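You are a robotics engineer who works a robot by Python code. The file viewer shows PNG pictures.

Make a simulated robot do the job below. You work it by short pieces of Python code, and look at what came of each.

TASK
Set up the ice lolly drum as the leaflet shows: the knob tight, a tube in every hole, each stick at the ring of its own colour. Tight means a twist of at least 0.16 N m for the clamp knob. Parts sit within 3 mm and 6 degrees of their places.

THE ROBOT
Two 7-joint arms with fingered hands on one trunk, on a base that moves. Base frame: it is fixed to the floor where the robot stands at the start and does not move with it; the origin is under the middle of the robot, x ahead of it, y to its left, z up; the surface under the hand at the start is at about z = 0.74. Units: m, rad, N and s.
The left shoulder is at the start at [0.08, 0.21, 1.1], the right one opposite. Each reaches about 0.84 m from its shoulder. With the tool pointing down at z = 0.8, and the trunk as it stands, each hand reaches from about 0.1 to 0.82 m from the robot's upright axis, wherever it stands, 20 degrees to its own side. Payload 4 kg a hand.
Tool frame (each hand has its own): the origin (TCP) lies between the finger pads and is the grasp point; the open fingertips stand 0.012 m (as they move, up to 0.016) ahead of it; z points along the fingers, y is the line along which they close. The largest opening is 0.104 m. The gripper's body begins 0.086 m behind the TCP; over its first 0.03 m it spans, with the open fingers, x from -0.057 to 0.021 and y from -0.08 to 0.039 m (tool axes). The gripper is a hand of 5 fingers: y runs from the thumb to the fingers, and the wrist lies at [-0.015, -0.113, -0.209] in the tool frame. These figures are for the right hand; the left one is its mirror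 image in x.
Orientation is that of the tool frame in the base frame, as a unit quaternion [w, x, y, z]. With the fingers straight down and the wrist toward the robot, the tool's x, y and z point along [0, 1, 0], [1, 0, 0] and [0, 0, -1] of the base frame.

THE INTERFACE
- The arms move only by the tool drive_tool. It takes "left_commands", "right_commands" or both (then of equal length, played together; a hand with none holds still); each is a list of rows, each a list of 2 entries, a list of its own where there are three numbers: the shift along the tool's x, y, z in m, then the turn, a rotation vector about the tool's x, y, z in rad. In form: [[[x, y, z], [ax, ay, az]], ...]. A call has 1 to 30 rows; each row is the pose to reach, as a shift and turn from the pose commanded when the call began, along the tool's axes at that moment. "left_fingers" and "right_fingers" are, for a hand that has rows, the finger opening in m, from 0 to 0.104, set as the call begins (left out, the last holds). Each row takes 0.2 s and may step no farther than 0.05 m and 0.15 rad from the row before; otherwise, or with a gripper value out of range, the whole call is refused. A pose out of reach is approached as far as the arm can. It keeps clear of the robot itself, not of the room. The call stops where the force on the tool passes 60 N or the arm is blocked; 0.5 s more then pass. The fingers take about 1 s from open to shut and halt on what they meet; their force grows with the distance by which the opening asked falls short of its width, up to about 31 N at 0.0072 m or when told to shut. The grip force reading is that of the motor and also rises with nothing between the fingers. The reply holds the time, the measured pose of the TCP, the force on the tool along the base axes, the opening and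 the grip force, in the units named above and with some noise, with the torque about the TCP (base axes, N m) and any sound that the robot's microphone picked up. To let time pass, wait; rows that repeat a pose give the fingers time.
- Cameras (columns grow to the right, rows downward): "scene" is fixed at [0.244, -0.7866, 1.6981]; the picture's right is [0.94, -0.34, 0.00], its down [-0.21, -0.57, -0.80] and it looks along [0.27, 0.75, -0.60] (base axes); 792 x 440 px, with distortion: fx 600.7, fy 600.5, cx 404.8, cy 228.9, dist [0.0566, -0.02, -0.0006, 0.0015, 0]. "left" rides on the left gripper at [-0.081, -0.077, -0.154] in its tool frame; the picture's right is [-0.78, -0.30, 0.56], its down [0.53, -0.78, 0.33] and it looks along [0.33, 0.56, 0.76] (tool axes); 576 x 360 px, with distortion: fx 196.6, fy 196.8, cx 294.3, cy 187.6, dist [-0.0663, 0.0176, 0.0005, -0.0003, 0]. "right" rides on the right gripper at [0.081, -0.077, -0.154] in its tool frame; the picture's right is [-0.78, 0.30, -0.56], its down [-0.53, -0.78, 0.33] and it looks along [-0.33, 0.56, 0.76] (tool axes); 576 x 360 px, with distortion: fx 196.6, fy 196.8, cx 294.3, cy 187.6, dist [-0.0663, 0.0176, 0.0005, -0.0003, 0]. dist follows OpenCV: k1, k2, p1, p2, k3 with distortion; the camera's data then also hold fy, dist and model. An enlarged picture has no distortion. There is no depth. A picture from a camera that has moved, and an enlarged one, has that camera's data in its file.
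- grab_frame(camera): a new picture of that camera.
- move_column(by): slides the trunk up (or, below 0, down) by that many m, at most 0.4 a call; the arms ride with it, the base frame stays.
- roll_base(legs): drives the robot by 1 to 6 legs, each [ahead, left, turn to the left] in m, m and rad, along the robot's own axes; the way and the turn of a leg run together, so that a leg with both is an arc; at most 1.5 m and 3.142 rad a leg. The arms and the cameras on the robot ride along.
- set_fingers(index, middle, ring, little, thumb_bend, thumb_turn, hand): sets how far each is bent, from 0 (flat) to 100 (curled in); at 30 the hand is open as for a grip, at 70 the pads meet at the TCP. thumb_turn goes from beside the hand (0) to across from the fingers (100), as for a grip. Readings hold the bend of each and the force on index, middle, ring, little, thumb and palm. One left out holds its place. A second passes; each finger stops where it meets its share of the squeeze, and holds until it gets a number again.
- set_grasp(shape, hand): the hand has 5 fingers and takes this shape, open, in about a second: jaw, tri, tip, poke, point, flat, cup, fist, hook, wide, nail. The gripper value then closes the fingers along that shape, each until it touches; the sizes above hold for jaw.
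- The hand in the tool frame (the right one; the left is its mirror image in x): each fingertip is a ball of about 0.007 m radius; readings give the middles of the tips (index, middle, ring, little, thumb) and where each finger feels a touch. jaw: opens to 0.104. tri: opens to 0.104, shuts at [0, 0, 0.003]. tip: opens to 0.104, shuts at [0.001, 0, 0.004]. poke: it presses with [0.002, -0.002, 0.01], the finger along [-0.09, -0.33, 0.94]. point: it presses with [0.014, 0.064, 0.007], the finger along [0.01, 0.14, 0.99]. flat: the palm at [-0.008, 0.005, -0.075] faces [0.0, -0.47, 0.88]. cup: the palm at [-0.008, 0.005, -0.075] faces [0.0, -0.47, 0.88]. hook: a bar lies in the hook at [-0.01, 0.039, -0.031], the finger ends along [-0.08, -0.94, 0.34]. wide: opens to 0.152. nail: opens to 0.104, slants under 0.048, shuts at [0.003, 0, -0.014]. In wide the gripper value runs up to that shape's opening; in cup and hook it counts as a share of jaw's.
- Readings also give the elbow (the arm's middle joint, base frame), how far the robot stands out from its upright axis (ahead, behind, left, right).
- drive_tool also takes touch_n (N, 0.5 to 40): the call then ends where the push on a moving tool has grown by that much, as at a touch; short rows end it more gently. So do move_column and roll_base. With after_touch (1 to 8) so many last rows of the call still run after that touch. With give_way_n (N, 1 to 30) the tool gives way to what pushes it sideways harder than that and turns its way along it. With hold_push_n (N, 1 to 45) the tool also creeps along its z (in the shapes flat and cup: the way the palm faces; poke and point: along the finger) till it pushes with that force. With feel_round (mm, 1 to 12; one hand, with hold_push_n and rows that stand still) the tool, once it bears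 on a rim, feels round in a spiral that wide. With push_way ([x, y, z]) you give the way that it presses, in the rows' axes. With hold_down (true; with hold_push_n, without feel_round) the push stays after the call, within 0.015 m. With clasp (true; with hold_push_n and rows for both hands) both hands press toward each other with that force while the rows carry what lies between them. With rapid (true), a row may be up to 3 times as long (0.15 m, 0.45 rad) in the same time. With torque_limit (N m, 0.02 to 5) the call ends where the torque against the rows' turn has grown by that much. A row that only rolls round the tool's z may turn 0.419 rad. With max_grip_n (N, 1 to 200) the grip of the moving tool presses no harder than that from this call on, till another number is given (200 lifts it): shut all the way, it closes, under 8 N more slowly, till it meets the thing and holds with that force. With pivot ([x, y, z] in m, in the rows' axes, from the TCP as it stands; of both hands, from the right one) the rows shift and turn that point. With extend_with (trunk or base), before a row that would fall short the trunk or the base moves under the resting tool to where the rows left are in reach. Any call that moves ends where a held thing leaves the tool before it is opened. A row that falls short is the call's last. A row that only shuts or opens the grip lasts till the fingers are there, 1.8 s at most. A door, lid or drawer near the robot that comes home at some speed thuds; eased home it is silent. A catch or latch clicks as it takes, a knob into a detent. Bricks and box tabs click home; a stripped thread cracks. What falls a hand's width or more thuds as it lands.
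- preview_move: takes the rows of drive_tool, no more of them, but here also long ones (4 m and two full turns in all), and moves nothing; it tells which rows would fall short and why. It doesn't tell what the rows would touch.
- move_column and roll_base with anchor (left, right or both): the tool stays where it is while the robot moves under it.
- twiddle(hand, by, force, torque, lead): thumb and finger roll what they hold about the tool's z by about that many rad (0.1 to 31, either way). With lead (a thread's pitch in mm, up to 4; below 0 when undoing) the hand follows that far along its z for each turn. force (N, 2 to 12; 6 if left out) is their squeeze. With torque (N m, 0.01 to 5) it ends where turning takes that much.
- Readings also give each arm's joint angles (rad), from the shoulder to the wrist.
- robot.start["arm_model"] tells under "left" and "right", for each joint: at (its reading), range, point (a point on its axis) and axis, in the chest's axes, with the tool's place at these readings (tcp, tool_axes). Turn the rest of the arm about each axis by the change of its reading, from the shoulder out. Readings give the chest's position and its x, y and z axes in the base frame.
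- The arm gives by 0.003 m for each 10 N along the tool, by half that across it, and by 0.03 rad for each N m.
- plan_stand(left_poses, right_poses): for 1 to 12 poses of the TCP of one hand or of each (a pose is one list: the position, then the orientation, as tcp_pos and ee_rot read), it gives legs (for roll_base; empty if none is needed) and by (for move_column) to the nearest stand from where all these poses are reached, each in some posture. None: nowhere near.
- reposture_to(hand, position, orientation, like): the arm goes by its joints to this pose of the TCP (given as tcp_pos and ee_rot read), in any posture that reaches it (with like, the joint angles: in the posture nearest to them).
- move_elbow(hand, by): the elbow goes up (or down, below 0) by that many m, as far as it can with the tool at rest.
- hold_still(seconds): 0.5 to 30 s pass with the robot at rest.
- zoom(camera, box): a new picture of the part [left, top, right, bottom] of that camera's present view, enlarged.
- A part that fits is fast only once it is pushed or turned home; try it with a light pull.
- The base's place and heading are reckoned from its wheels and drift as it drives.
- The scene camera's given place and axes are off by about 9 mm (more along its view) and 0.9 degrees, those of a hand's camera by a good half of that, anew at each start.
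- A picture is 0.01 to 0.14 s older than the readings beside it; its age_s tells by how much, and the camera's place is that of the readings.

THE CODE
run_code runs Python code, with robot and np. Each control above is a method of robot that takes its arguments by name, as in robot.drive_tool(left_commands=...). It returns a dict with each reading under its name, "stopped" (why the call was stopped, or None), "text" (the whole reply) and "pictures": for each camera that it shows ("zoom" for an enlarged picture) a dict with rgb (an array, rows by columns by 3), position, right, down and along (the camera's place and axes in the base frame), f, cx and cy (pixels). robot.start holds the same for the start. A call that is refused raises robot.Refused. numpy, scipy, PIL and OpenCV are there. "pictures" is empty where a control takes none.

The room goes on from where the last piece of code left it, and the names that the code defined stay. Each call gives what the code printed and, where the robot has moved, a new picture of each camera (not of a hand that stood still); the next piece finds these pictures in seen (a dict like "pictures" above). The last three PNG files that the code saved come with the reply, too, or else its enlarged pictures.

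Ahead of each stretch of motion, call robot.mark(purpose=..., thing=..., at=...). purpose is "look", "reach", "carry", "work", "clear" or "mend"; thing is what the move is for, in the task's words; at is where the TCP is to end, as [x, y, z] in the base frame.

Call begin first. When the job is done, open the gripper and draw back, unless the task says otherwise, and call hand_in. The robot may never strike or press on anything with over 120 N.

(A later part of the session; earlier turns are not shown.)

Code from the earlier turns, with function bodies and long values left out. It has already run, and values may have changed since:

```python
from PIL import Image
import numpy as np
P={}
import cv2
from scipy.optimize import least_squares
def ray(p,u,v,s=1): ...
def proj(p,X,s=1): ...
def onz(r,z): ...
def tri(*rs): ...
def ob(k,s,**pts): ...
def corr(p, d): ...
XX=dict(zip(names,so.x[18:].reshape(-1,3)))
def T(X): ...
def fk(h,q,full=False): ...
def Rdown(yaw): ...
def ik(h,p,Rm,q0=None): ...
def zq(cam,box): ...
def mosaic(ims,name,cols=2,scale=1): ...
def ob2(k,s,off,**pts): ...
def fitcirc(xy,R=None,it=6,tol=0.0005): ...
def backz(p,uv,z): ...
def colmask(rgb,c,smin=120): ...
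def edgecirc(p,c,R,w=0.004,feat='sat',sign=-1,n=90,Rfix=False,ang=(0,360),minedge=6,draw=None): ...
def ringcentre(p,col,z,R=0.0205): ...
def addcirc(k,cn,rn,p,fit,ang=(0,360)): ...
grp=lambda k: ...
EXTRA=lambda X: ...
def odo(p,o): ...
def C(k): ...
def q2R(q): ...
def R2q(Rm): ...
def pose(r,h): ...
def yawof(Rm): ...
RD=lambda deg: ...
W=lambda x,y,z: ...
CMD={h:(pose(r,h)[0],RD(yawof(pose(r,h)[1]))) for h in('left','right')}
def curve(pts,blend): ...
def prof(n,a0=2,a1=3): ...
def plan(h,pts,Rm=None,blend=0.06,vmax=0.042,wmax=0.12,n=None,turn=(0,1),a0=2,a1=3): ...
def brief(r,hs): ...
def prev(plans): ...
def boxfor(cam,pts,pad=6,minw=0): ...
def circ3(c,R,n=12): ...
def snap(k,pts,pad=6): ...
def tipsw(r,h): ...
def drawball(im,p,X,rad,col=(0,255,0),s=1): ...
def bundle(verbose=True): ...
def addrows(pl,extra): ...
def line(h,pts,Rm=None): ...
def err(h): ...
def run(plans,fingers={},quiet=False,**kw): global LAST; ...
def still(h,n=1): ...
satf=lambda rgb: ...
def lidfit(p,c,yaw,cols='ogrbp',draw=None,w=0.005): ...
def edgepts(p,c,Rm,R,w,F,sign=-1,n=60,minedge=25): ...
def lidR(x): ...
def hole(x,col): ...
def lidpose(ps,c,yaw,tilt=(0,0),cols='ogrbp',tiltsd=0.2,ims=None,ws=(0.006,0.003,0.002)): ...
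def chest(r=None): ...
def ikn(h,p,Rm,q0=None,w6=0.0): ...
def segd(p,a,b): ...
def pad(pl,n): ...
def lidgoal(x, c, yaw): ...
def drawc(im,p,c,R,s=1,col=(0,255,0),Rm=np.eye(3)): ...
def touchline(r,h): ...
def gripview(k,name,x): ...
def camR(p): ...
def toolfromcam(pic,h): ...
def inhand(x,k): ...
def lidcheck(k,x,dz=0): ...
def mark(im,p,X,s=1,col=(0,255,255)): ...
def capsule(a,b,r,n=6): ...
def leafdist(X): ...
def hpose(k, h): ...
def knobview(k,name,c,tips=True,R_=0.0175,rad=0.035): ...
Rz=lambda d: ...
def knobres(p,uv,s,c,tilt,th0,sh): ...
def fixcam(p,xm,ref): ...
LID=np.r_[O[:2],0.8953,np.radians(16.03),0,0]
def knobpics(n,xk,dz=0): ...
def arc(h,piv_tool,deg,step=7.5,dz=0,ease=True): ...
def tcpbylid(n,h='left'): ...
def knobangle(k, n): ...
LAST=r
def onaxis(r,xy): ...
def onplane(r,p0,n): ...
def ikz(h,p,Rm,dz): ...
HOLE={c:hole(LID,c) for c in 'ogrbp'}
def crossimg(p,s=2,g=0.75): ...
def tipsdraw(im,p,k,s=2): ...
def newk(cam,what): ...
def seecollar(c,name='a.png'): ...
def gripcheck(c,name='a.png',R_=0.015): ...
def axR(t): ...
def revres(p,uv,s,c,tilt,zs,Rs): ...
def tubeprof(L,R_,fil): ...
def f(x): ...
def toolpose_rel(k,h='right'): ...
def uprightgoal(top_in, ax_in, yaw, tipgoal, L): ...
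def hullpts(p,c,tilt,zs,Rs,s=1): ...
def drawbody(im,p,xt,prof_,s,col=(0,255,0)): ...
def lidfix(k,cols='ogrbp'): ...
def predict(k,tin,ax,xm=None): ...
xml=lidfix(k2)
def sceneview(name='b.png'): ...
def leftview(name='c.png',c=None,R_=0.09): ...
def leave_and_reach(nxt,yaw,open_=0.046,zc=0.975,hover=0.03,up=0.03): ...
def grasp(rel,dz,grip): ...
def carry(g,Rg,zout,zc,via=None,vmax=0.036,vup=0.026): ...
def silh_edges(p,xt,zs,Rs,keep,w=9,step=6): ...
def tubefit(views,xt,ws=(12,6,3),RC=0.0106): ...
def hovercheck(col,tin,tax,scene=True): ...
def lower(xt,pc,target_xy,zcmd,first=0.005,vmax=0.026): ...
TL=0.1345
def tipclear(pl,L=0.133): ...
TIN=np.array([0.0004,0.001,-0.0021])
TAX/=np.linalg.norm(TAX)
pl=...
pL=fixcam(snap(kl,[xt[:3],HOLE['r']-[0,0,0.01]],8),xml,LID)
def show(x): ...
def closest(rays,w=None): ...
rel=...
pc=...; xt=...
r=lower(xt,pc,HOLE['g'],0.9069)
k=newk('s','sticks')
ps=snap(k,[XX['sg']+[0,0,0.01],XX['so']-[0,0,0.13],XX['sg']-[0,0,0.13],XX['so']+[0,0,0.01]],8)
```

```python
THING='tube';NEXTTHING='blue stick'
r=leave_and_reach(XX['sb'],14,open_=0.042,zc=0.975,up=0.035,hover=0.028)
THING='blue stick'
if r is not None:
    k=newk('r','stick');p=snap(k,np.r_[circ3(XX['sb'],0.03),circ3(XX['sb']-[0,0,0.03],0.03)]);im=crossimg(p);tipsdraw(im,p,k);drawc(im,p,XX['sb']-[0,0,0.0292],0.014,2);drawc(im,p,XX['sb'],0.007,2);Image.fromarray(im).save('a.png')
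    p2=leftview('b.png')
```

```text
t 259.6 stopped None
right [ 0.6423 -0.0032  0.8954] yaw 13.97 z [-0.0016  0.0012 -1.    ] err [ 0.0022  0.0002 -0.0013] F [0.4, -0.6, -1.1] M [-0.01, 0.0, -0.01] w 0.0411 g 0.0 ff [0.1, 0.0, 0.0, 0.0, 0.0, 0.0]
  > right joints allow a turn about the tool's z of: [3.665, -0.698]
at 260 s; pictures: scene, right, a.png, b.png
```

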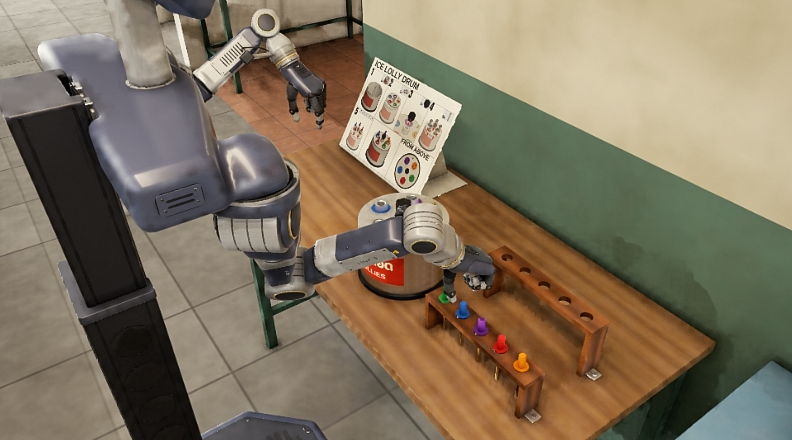

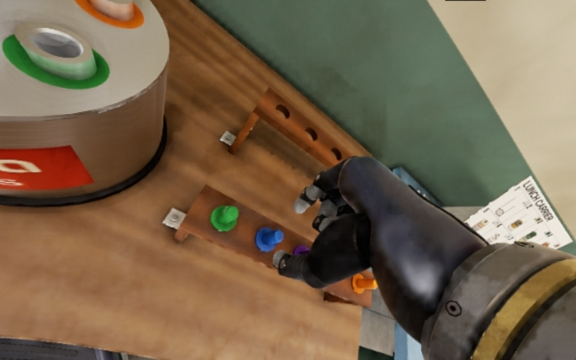

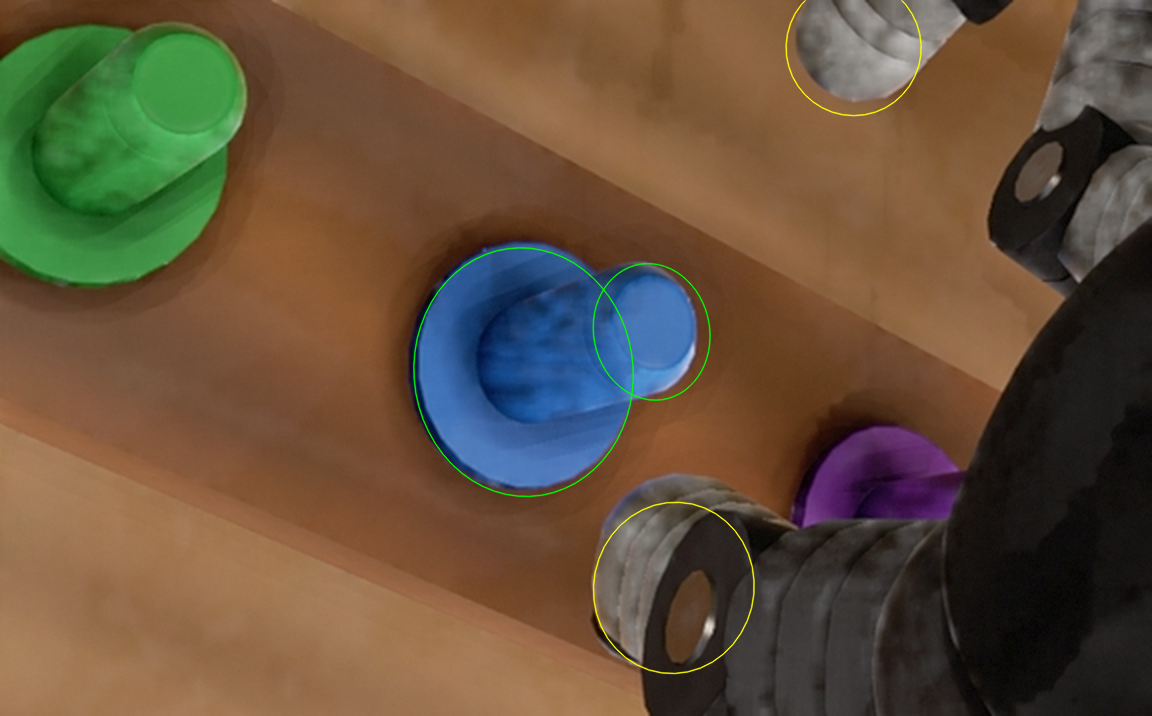

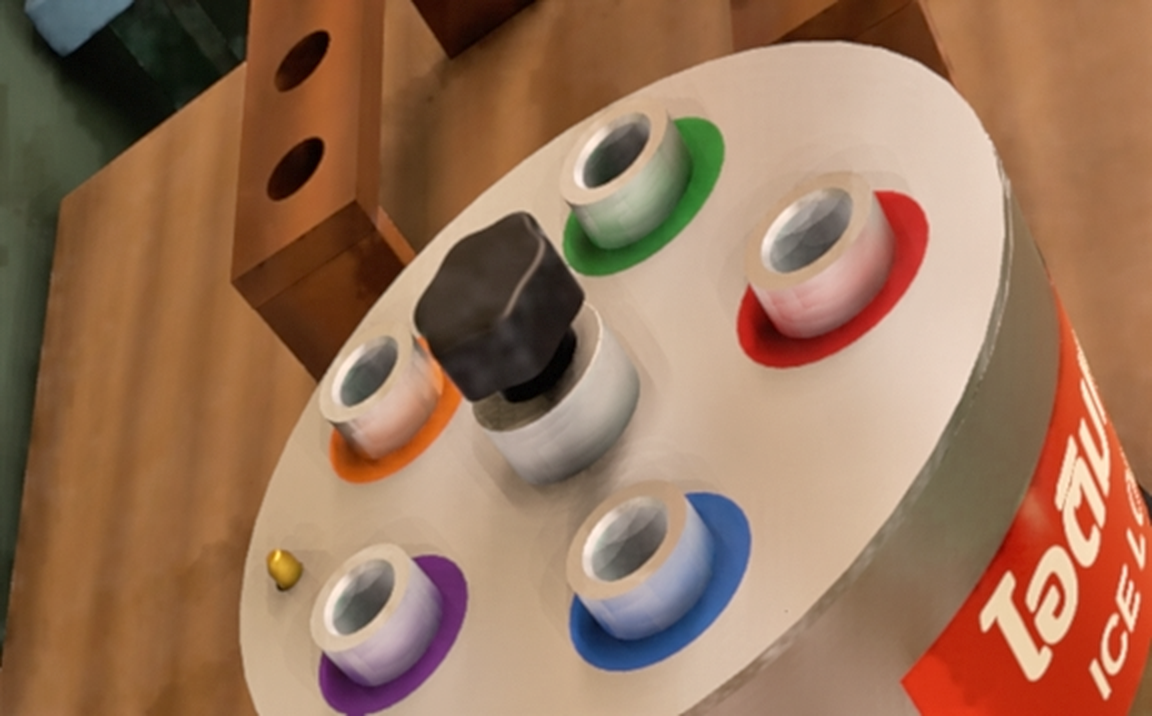

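```python
SL=0.1225
def stickparts(L=None):
    L=SL if L is None else L
    zh=-np.r_[np.linspace(0,0.004,9),np.linspace(0.0045,0.0292,50)];rh=np.interp(-zh,[0,0.0015,0.004,1],[0.005,0.0062,0.007,0.007])
    zd=-np.linspace(0.0292,0.0322,7);zr=-np.linspace(0.0322,L,300)
    return [(zh,rh),(zd,np.full(7,0.014)),(zr,np.full(300,0.0025))]
def _sub(zs,Rs):
    idx=np.unique(np.r_[np.arange(min(9,len(zs))),len(zs)-1]);return zs[idx],Rs[idx]
def drawstick(im,p,x,s,use=(0,1,2)):
    for i in use:
        cv2.polylines(im,[np.round(hullpts(p,x[:3],x[3:5],*_sub(*stickparts()[i]),s)*8).astype(np.int32)],True,(0,255,0) if i!=9 else (255,255,0),1,cv2.LINE_AA,3)
def stickedges(p,x,w,use,step=4,fing=None):
    parts=stickparts();H=[hullpts(p,x[:3],x[3:5],*_sub(*q)) for q in parts];out=[]
    for i in use:
        def keep(a):
            if fing is not None and any(np.linalg.norm(a-c)<r_ for c,r_ in fing):return False
            return all(cv2.pointPolygonTest(H[j],(float(a[0]),float(a[1])),True)<-2 for j in (0,1) if j!=i)
        out.append(silh_edges(p,x,*_sub(*parts[i]),keep,w=w,step=step))
    return out
def stickfit(views,x,use=(0,1),ws=(8,4,3),zsd=0.0006,tsd=0.01,sig=None,fings=None):
    x0=x.copy();parts=stickparts()
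    for w in ws:
        E=[stickedges(p,x,w if i==0 else max(2,w*0.5),use,fing=None if fings is None else fings[i]) for i,p in enumerate(views)]
        def f(x):
            r=[revres(p,e,1,x[:3],x[3:5],*parts[i])/(0.0003 if j==0 else 0.0008) for j,(p,ee) in enumerate(zip(views,E)) for i,e in zip(use,ee) if len(e)]
            return np.concatenate(r+[np.full(30,(x[2]-x0[2])/zsd),np.repeat((x[3:]-x0[3:])/tsd,5)])
        s=least_squares(f,x,x_scale=0.001,loss='cauchy',f_scale=2 if w>6 else 1,max_nfev=20);x=s.x
    return x,E
def dots(im,E,s):
    for e in E:
        for u,v in e:cv2.circle(im,(int((u+.5)*s),int((v+.5)*s)),2 if s>1.5 else 1,(255,255,0),-1)
def seestick(c,name='a.png'):
    k=newk('r','stick');p=snap(k,np.r_[circ3(c,0.025),circ3(c-[0,0,0.03],0.025)]);pc,Rc=toolfromcam(P[k],'right');pr_=pose(LAST,'right')[0]
    c=np.array(c,float);c[2]+=(pc[2]-pr_[2])/2
    x,E=stickfit([p],np.r_[c,0,0],ws=(16,8,4),tsd=0.005)
    im=crossimg(p);drawstick(im,p,x,2,(0,1));dots(im,E[0],2);tipsdraw(im,p,k);Image.fromarray(im).save(name)
    print('stick',x[:3],np.degrees(x[3:]),'cam tcp',pc,'read',pr_,'rel',x[:3]-pc);return x[:3]-pc
rel=seestick(XX['sb'])
```

```text
stick [ 0.6421 -0.004   0.8689] [-0.0556 -0.0702] cam tcp [ 0.6407 -0.0031  0.896 ] read [ 0.6423 -0.0032  0.8954] rel [ 0.0014 -0.0009 -0.0271]
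at 260 s; pictures: a.png
```

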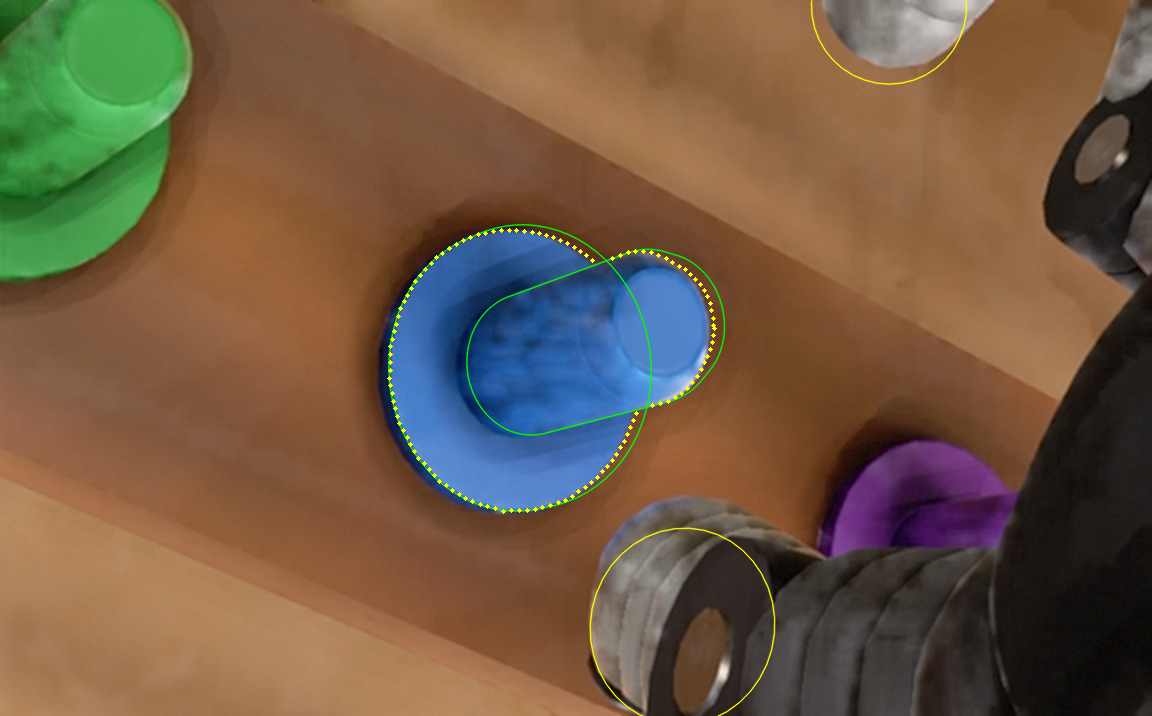

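```python
DT=[0.0]
def stickparts(L=None):
    L=SL if L is None else L
    zh=-np.r_[np.linspace(0,0.004,9),np.linspace(0.0045,0.0292,50)];rh=np.interp(-zh,[0,0.0015,0.004,1],[0.005,0.0062,0.007,0.007])
    zd=-np.linspace(0.0292,0.0292+DT[0]+1e-5,7);zr=-np.linspace(0.0322,L,300)
    return [(zh,rh),(zd,np.full(7,0.014)),(zr,np.full(300,0.0025))]
rel=seestick(XX['sb'])
```

```text
stick [ 0.641  -0.0032  0.8689] [-0.0289 -0.0242] cam tcp [ 0.6407 -0.0031  0.896 ] read [ 0.6423 -0.0032  0.8954] rel [ 0.0003 -0.0001 -0.0271]
at 260 s; pictures: a.png
```

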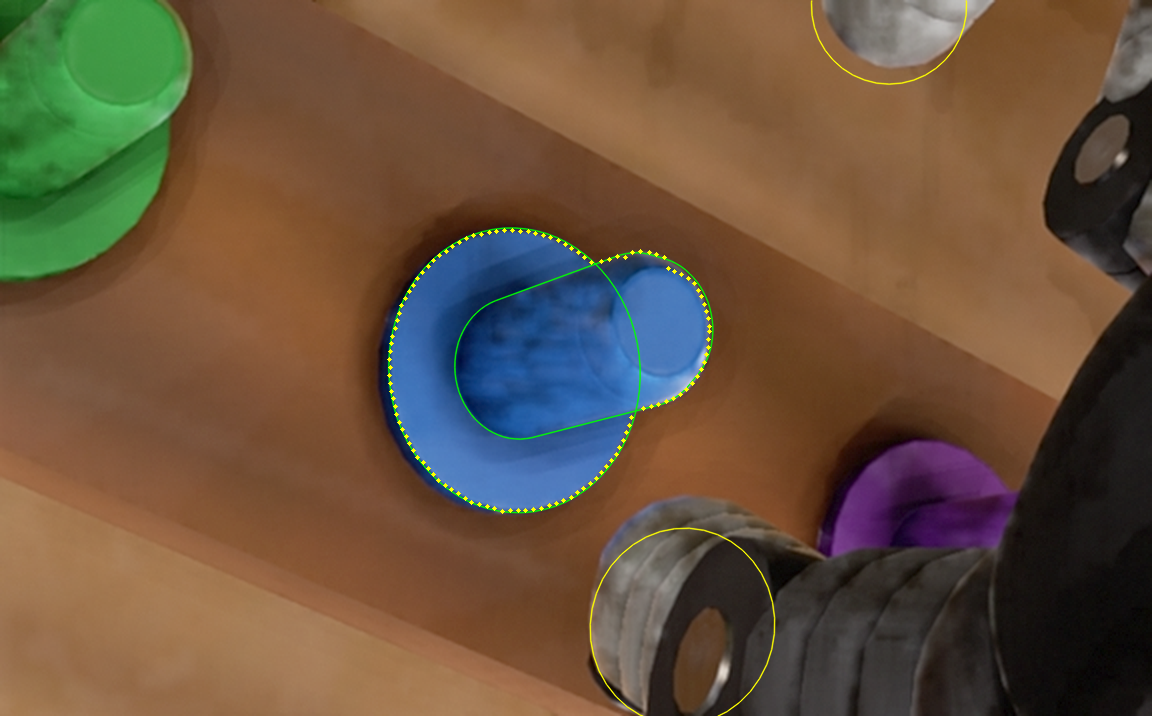

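```python
def graspstick(rel,dz=-0.008,grip=5,open_=0.028):
    p0=CMD['right'][0];tg=p0+rel+[0,0,dz]
    robot.mark(purpose='reach',thing=THING,at=[float(a) for a in tg])
    run({'right':plan('right',[np.r_[tg[:2],tg[2]+0.018],tg],blend=0.012,vmax=0.013,a0=1,a1=2)},{'right':open_},quiet=True)
    r=run({'right':still('right')},{'right':0.0},max_grip_n=grip);touchline(r,'right');return r
def inhand(name='a.png',c=None):
    k=newk('r','inh');pc,Rc=toolfromcam(robot.grab_frame(camera='right')['pictures']['right'],'right')
    p=snap(k,np.r_[circ3(pc+[0,0,0.008],0.025),circ3(pc-[0,0,0.025],0.025)]);pc,Rc=toolfromcam(P[k],'right')
    x,E=stickfit([p],np.r_[pc+[0,0,0.008],0,0],ws=(16,8,4),tsd=0.02,zsd=0.002)
    im=crossimg(p);drawstick(im,p,x,2,(0,1));dots(im,E[0],2);tipsdraw(im,p,k);Image.fromarray(im).save(name)
    tin=Rc.T@(x[:3]-pc);ax=Rc.T@axR(x[3:])[:,2];print('top in hand',tin,'axis',ax);return tin,ax
r=graspstick(rel)
sin_,sax=inhand()
k=newk('s','st');ps=snap(k,np.r_[circ3(XX['sb']+[0,0,0.03],0.04),circ3(XX['sb']-[0,0,0.04],0.04)],2);Image.fromarray(crossimg(ps,1.6,0.85)).save('b.png')
```

```text
t 262.5 stopped None
right [ 0.6412 -0.0036  0.8624] yaw 13.97 z [-0.0016  0.0012 -1.    ] err [ 0.0008 -0.0001  0.0009] F [0.6, -0.3, -0.3] M [-0.03, 0.0, 0.04] w 0.0116 g 3.4 ff [2.4, 0.2, 0.1, 0.1, 2.4, 0.0]
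  > right joints allow a turn about the tool's z of: [3.665, -1.047]
right_bend: [67.0, 96.0, 98.0, 99.0, 64.0, 100.0]
right_fingertips: [[0.001, 0.0094, 0.004], [-0.0091, -0.0032, -0.0517], [-0.0247, -0.0062, -0.06], [-0.036, -0.0078, -0.0662], [0.0, -0.015, 0.0034]]
right_touch: [[0.0, 0.0049, 0.0044], -, -, -, [-0.001, -0.0096, 0.0034]]
top in hand [ 0.     -0.0011 -0.0076] axis [ 0.0187 -0.0024 -0.9998]
at 263 s; pictures: scene, right, a.png, b.png
```

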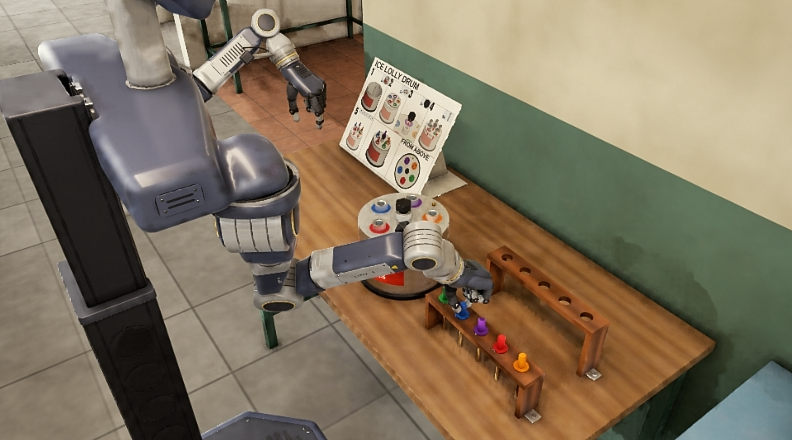

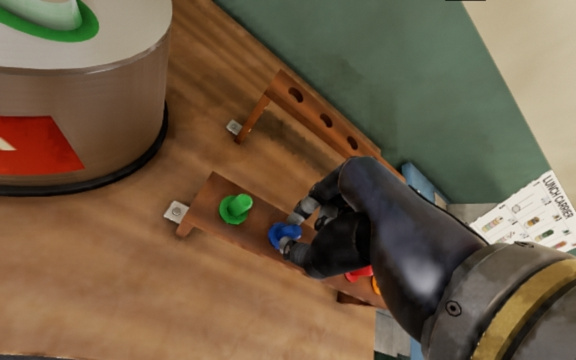

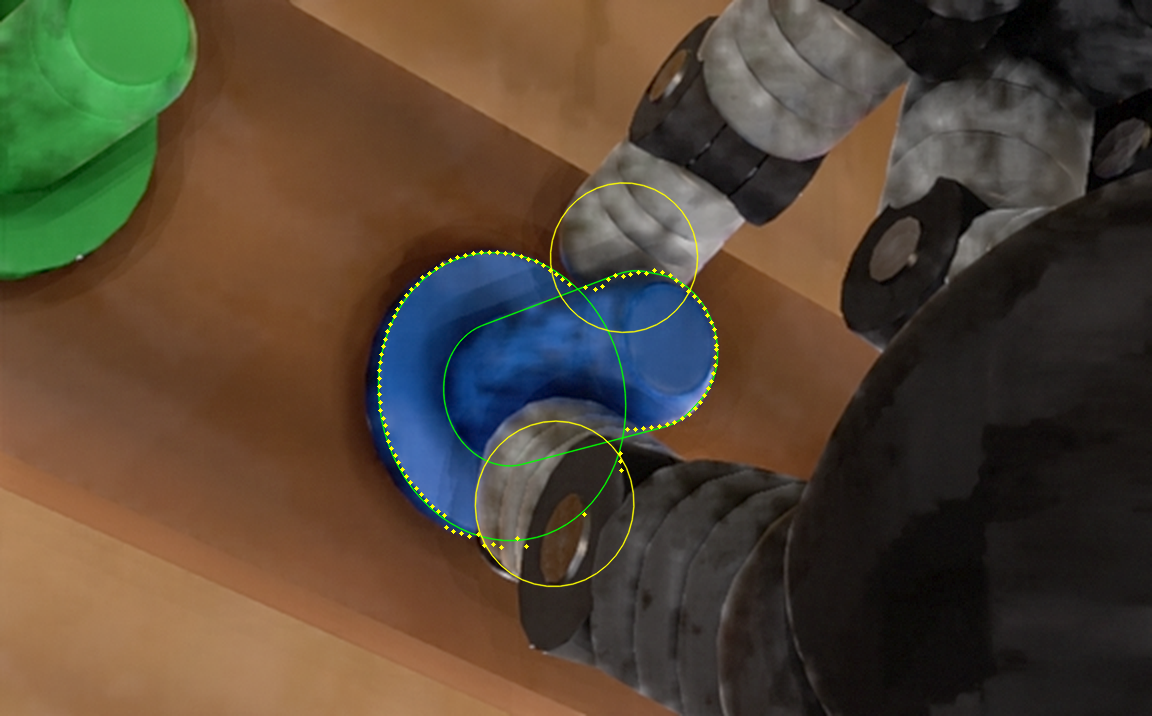

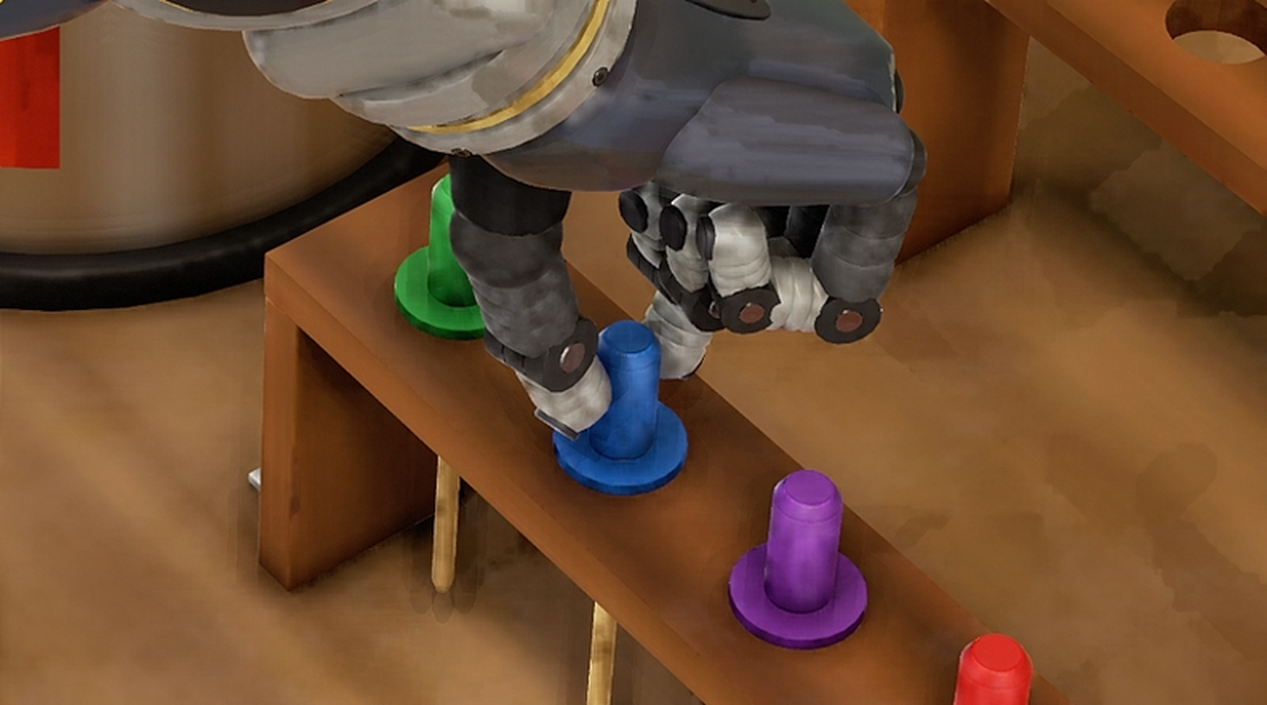

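```python
CT=0.9096
SIN=np.array([0.0,0.0,-0.0077]);SAX=np.array([0,0,-1.])
g,Rg=uprightgoal(SIN,SAX,22,np.r_[HOLE['b'][:2],CT+0.012],SL);print(g)
pl=plan('right',[np.r_[CMD['right'][0][:2],1.07],np.r_[g[:2],1.07],np.r_[g[:2],0.934]],Rg);print(robot.preview_move(right_commands=pl[0])['text'].split('\n')[0])
r=carry(g,Rg,0.985,1.072)
if r is not None:
    k=newk('r','ins');xm=lidfix(k);pr_=pose(LAST,'right')[0]
    p=fixcam(snap(k,[pr_+[0,0,0.012],pr_-[0,0,0.135]],20),xm,LID);x0,pc,Rc=predict(k,SIN,SAX,xm)
    ks=newk('s','ins');ps=snap(ks,[x0[:3]+[0,0,0.01],HOLE['b']-[0,0,0.01]],3)
    kl=newk('l','ins');pL=fixcam(snap(kl,[x0[:3],HOLE['b']-[0,0,0.01]],8),xml,LID)
    def showst(x,E=None):
        for q,s,nm,i in((p,2,'a.png',0),(ps,1.6,'b.png',1),(pL,2,'c.png',2)):
            im=crossimg(q,s,0.9);drawstick(im,q,x,s)
            if E is not None and i<len(E):dots(im,E[i],s)
            Image.fromarray(im).save(nm)
    showst(x0)
```

```text
code67:5: RuntimeWarning: invalid value encountered in divide
  R0=RD(yaw);a=R0@ax_in;v=np.cross(a,[0,0,1.]);dR=Rot.from_rotvec(v/np.linalg.norm(v)*np.arcsin(np.linalg.norm(v))).as_matrix();Rm=dR@R0
[nan nan nan]
numpy/linalg/_linalg.py:2431: RuntimeWarning: invalid value encountered in det
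  r = _umath_linalg.det(a, signature=signature)
Traceback (most recent call last):
  File "code89", line 4, in <module>
    pl=plan('right',[np.r_[CMD['right'][0][:2],1.07],np.r_[g[:2],1.07],np.r_[g[:2],0.934]],Rg);print(robot.preview_move(right_commands=pl[0])['text'].split('\n')[0])
  File "code14", line 25, in plan
    out,s=curve([p0]+list(pts),blend);L=s[-1];rv=Rot.from_matrix(R0.T@Rm).as_rotvec();ang=np.linalg.norm(rv)
                                                 ~~~~~~~~~~~~~~~^^^^^^^^^
numpy.linalg.LinAlgError: SVD did not converge
at 263 s; pictures: none, as the robot has not moved
```

```python
SAX=np.array([1e-5,0,-1.])
g,Rg=uprightgoal(SIN,SAX,22,np.r_[HOLE['b'][:2],CT+0.012],SL);print(g)
pl=plan('right',[np.r_[CMD['right'][0][:2],1.07],np.r_[g[:2],1.07],np.r_[g[:2],0.934]],Rg);t=robot.preview_move(right_commands=pl[0])['text'].split('\n')[0];print(t)
def showst(x,E=None):
    for q,s,nm,i in((p,2,'a.png',0),(ps,1.6,'b.png',1),(pL,2,'c.png',2)):
        im=crossimg(q,s,0.9);drawstick(im,q,x,s)
        if E is not None and i<len(E):dots(im,E[i],s)
        Image.fromarray(im).save(nm)
r=carry(g,Rg,0.985,1.072) if 'every row' in t else None
if r is not None:
    k=newk('r','ins');xm=lidfix(k);pr_=pose(LAST,'right')[0]
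    p=fixcam(snap(k,[pr_+[0,0,0.012],pr_-[0,0,0.135]],20),xm,LID);x0,pc,Rc=predict(k,SIN,SAX,xm)
    ks=newk('s','ins');ps=snap(ks,[x0[:3]+[0,0,0.01],HOLE['b']-[0,0,0.01]],3)
    kl=newk('l','ins');pL=fixcam(snap(kl,[x0[:3],HOLE['b']-[0,0,0.01]],8),xml,LID)
    showst(x0)
```

```text
[0.5753 0.3292 1.0364]
every row is in reach
t 266.9 stopped None
right [0.576  0.3304 1.0372] yaw 21.92 z [ 0.0011  0.0017 -1.    ] err [0.0007 0.0012 0.0008] F [0.4, 0.5, -1.0] M [0.03, 0.0, 0.02] w 0.011 g 5.2 ff [4.1, 0.0, 0.0, 0.1, 4.0, 0.0]
  > right joints allow a turn about the tool's z of: [1.745, -2.793]
right_bend: [68.0, 99.0, 100.0, 100.0, 64.0, 100.0]
right_fingertips: [[0.001, 0.0094, 0.004], [-0.0079, -0.0026, -0.0556], [-0.0248, -0.0051, -0.0643], [-0.0354, -0.0067, -0.0688], [0.0, -0.015, 0.0034]]
right_touch: [[-0.0001, 0.0046, 0.0035], -, -, -, [-0.0006, -0.009, 0.0031]]
lid [0.6119 0.2753 0.8916] yaw 15.93 tilt [-0.0085 -0.0027] med res mm 0.081 [('g', 40), ('r', 53), ('b', 51), ('p', 29)]
at 267 s; pictures: scene, right, a.png, b.png, c.png
```

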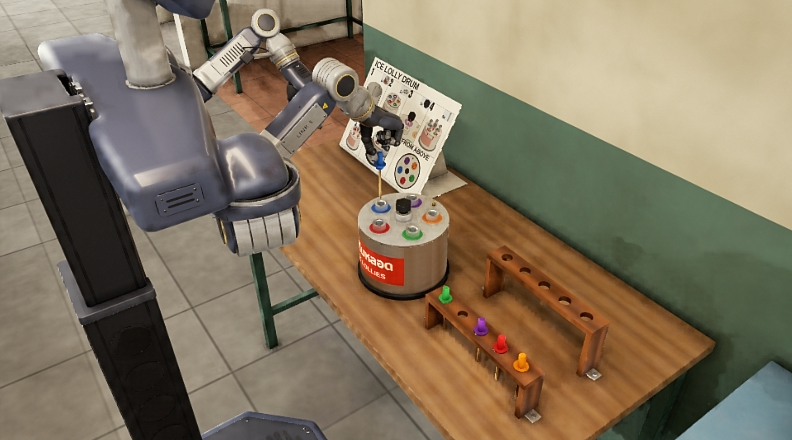

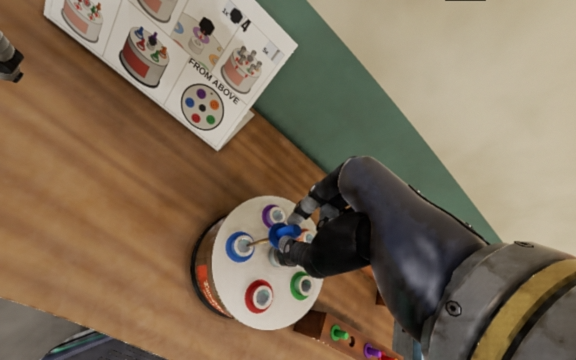

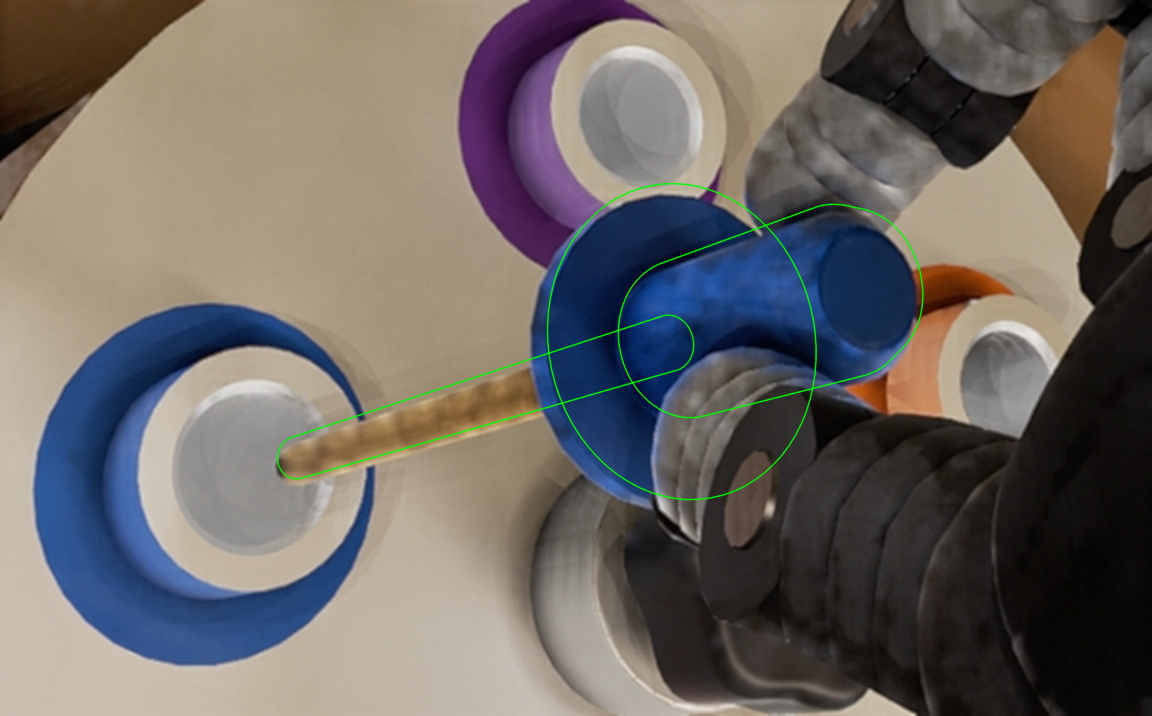

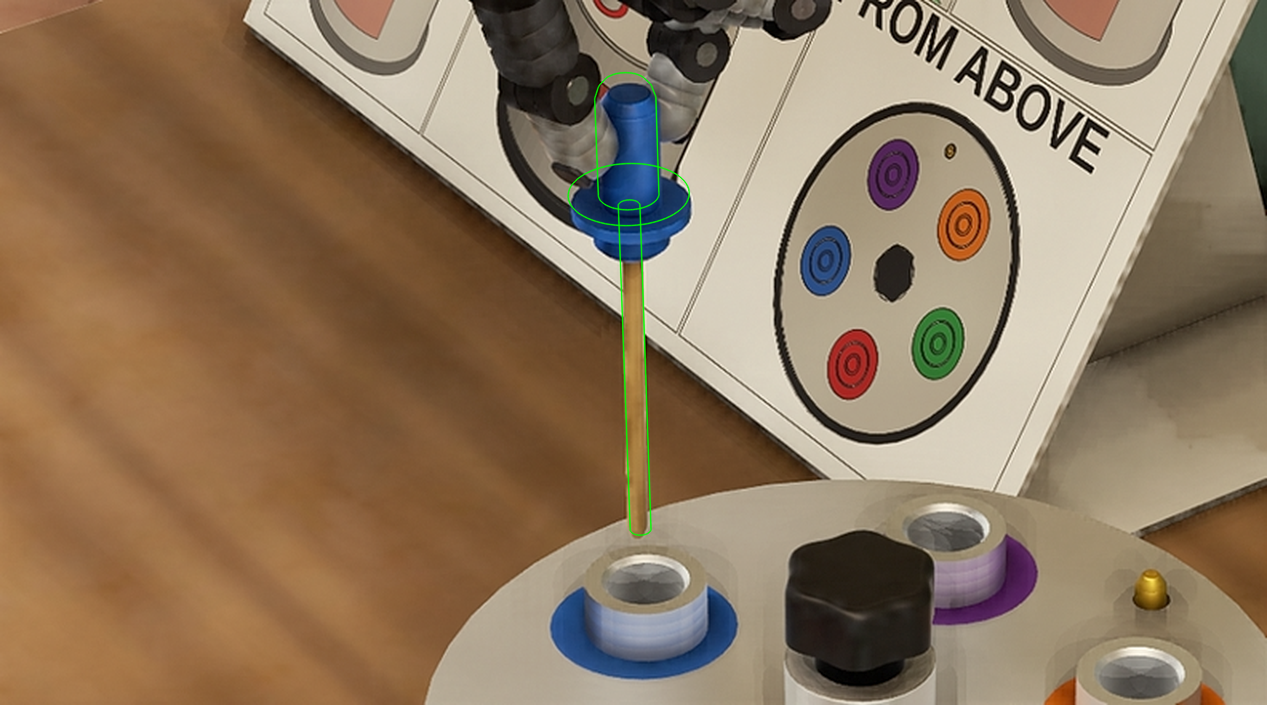

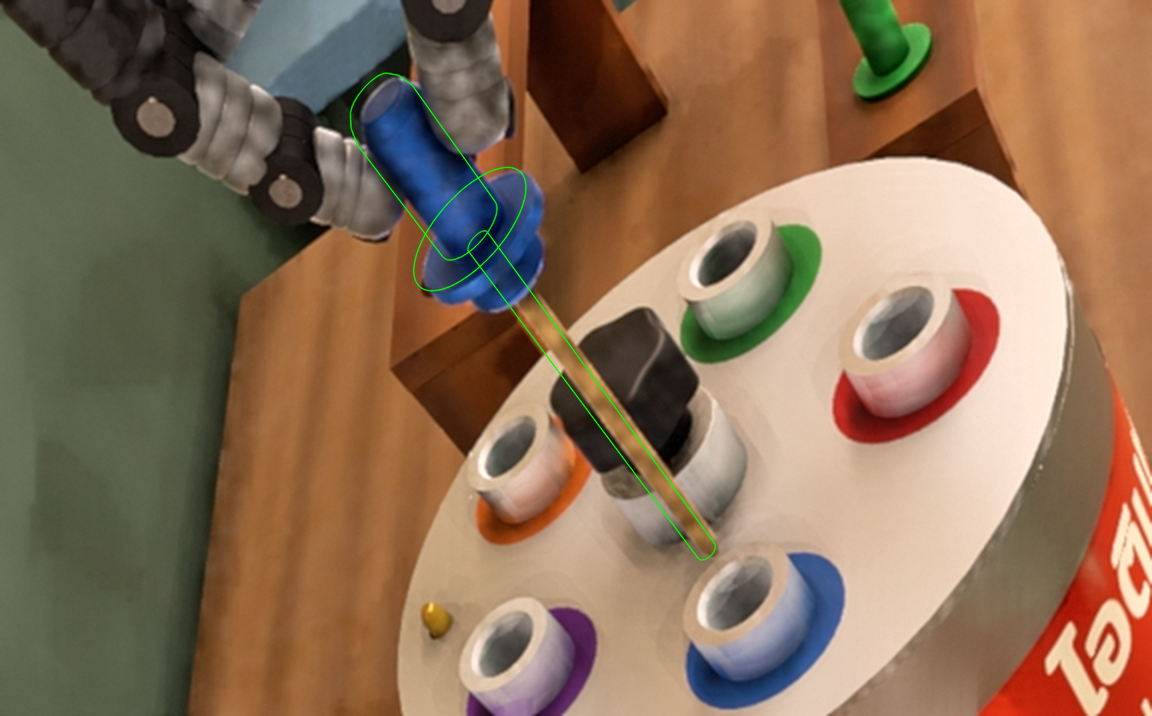

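```python
DT[0]=0.003;SL=0.1205
def fingmask(p,k):
    pc,Rc=toolfromcam(p,'right') if False else (None,None)
    return None
# right view without the lid's height fix: height shared between camera pose, reading and command
def rightview(col):
    k=newk('r','ins');pr_=pose(LAST,'right')[0];p=snap(k,[pr_+[0,0,0.012],pr_-[0,0,0.14]],22);pc,Rc=toolfromcam(P[k],'right')
    dz=(pc[2]+pr_[2]+CMD['right'][0][2])/3-pc[2];p=dict(p);p['position']=p['position']+[0,0,dz];pc=pc+[0,0,dz]
    c=np.r_[HOLE[col][:2],CT]
    f=edgecirc(p,c,0.0148,w=0.003,feat='gray',sign=-1,n=60,minedge=20);f=edgecirc(p,f[0],0.0148,w=0.0012,feat='gray',sign=-1,n=60,minedge=20)
    return p,pc,Rc,f
p,pc,Rc,f=rightview('b');print('collar (right)',f,'hole',HOLE['b'],'tcp',pc)
for q in (ps,pL):
    c=np.r_[HOLE['b'][:2],CT];ff=edgecirc(q,c,0.0148,w=0.003,feat='gray',sign=-1,n=60,minedge=15);print('collar',ff)
xr,E=stickfit([p],np.r_[pc+Rc@SIN,0,0],use=(0,1,2),ws=(12,6,3),zsd=0.001,tsd=0.05)
print('right only: top',xr[:3],np.degrees(xr[3:]),'top-collar',xr[:3]-f[0],'tip-collar',xr[:3]-axR(xr[3:])[:,2]*SL-f[0],'in hand',Rc.T@(xr[:3]-pc))
xs,Es=stickfit([ps,pL],xr.copy(),use=(0,1,2),ws=(8,5,3),zsd=0.005,tsd=0.05)
print('side: top',xs[:3],np.degrees(xs[3:]),'top-hole',xs[:3]-HOLE['b'],'tip-hole',xs[:3]-axR(xs[3:])[:,2]*SL-HOLE['b'])
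im=crossimg(p,2,0.9);drawstick(im,p,xr,2);dots(im,E[0],2);drawc(im,p,f[0],f[1],2);Image.fromarray(im).save('a.png')
im=crossimg(ps,1.6,0.9);drawstick(im,ps,xs,1.6);dots(im,Es[0],1.6);drawc(im,ps,np.r_[HOLE['b'][:2],CT],0.015,1.6);Image.fromarray(im).save('b.png')
im=crossimg(pL,2,0.9);drawstick(im,pL,xs,2);dots(im,Es[1],2);drawc(im,pL,np.r_[HOLE['b'][:2],CT],0.015,2);Image.fromarray(im).save('c.png')
```

```text
collar (right) (array([0.5745, 0.3301, 0.9096]), np.float64(0.014892252970175537), np.float64(0.9333333333333333)) hole [0.5753 0.3292 0.8953] tcp [0.5747 0.3293 1.0364]
collar (array([0.5739, 0.3274, 0.9096]), np.float64(0.01277814200538069), np.float64(0.4))
collar (array([0.5727, 0.3325, 0.9096]), np.float64(0.01515232219352498), np.float64(0.2833333333333333))
right only: top [0.5737 0.3291 1.0439] [-0.5926 -0.9896] top-collar [-0.0009 -0.001   0.1343] tip-collar [ 0.0012 -0.0023  0.0138] in hand [ 0.0001 -0.0011 -0.0075]
side: top [0.5755 0.3271 1.045 ] [0.2161 0.591 ] top-hole [ 0.0002 -0.0022  0.1497] tip-hole [-0.0011 -0.0017  0.0292]
at 267 s; pictures: a.png, b.png, c.png
```

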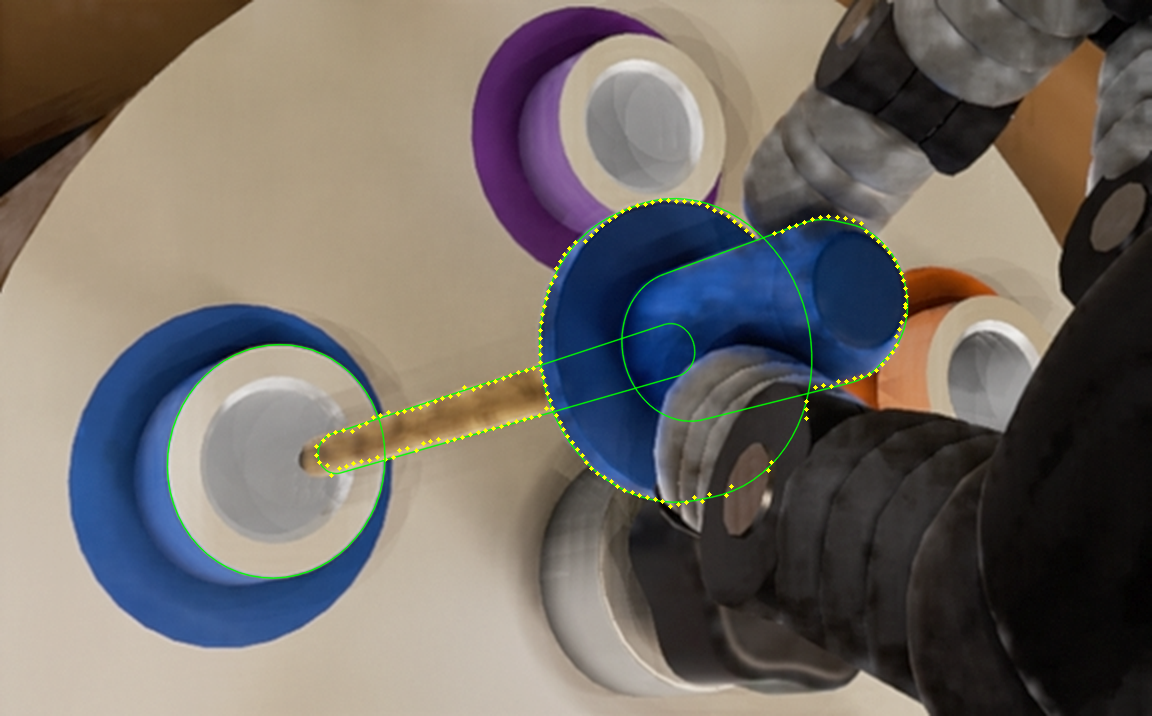

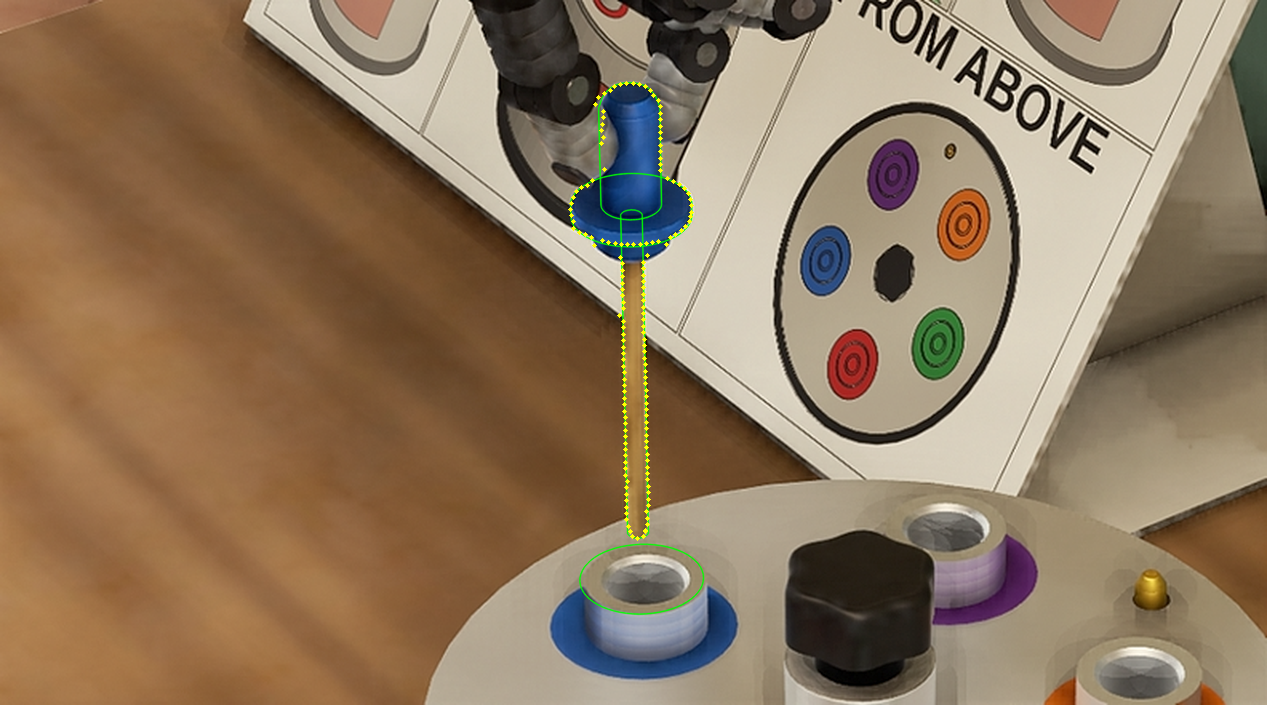

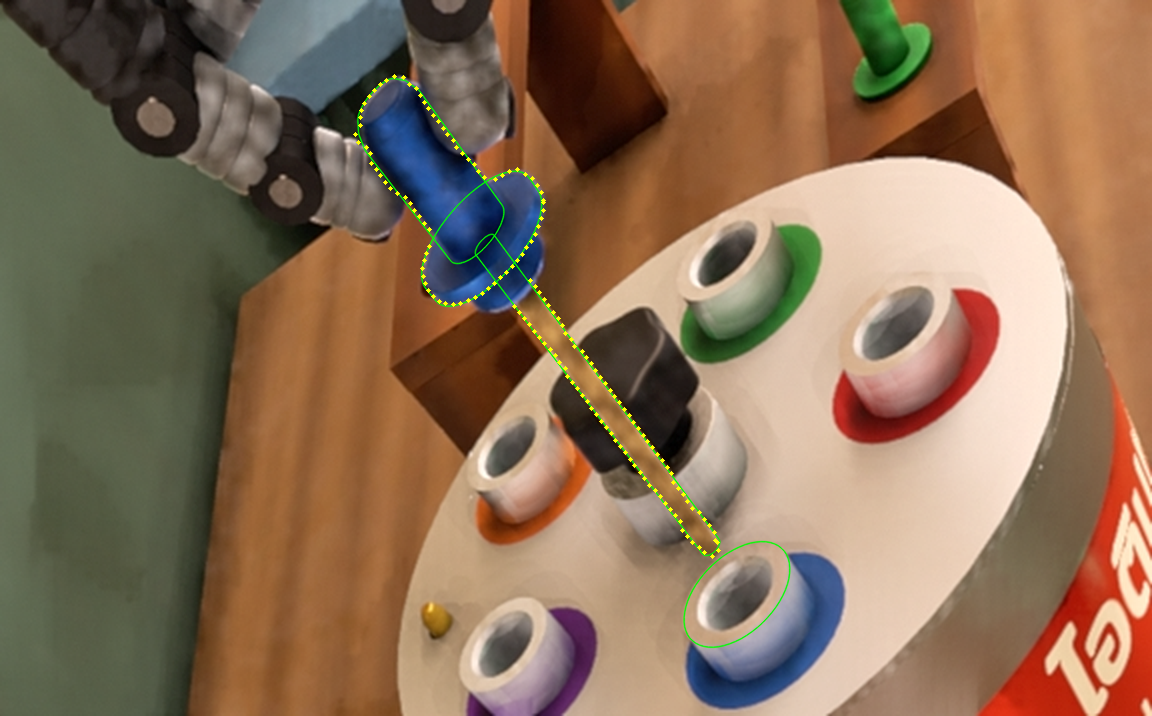

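```python
def lowerstick(d,zcmd,dR=np.eye(3),first=0.006):
    p0,R0=CMD['right'];d=np.r_[d[:2],0];L=p0[2]-zcmd
    pl=plan('right',[p0+d+[0,0,-first],np.r_[(p0+d)[:2],zcmd]],dR@R0,blend=0.003,vmax=0.022,a0=3,a1=5,turn=(0,min(1,(first+0.002)/L)))
    t=robot.preview_move(right_commands=pl[0])['text'].split('\n')[0]
    if 'every row' not in t:print(t);return None
    robot.mark(purpose='carry',thing=THING,at=[float(a) for a in pl[1][0]]);r=run({'right':pl});touchline(r,'right');return r
def seatview(col):
    c=np.r_[HOLE[col][:2],CT+0.0322]
    k=newk('s','seat');ps=snap(k,np.r_[circ3(c+[0,0,0.01],0.04),circ3(c-[0,0,0.05],0.04)],2);im=crossimg(ps,1.6,0.85);drawstick(im,ps,np.r_[c,0,0],1.6,(1,));Image.fromarray(im).save('b.png')
    k=newk('l','seat');pL=fixcam(snap(k,np.r_[circ3(c+[0,0,0.01],0.03),circ3(c-[0,0,0.05],0.03)],2),xml,LID);im=crossimg(pL,2,0.85);drawstick(im,pL,np.r_[c,0,0],2,(1,));Image.fromarray(im).save('c.png')
r=lowerstick(np.array([0.0007,0.0014]),0.9337)
seatview('b')
```

```text
t 268.8 stopped None
right [0.5764 0.3298 0.9343] yaw 21.92 z [ 0.0011  0.0017 -1.    ] err [ 0.0004 -0.0008  0.0006] F [0.0, 0.9, 0.0] M [0.01, 0.0, 0.02] w 0.011 g 4.7 ff [4.3, 0.0, 0.1, 0.1, 4.1, 0.1]
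  > right joints allow a turn about the tool's z of: [1.92, -2.967]
right_bend: [68.0, 99.0, 100.0, 100.0, 64.0, 100.0]
right_fingertips: [[0.001, 0.0094, 0.004], [-0.0079, -0.0026, -0.0556], [-0.0248, -0.0051, -0.0643], [-0.0354, -0.0067, -0.0688], [0.0, -0.015, 0.0034]]
right_touch: [[-0.0002, 0.0057, 0.0043], -, -, -, [-0.0012, -0.0088, 0.0033]]
at 269 s; pictures: scene, right, b.png, c.png
```

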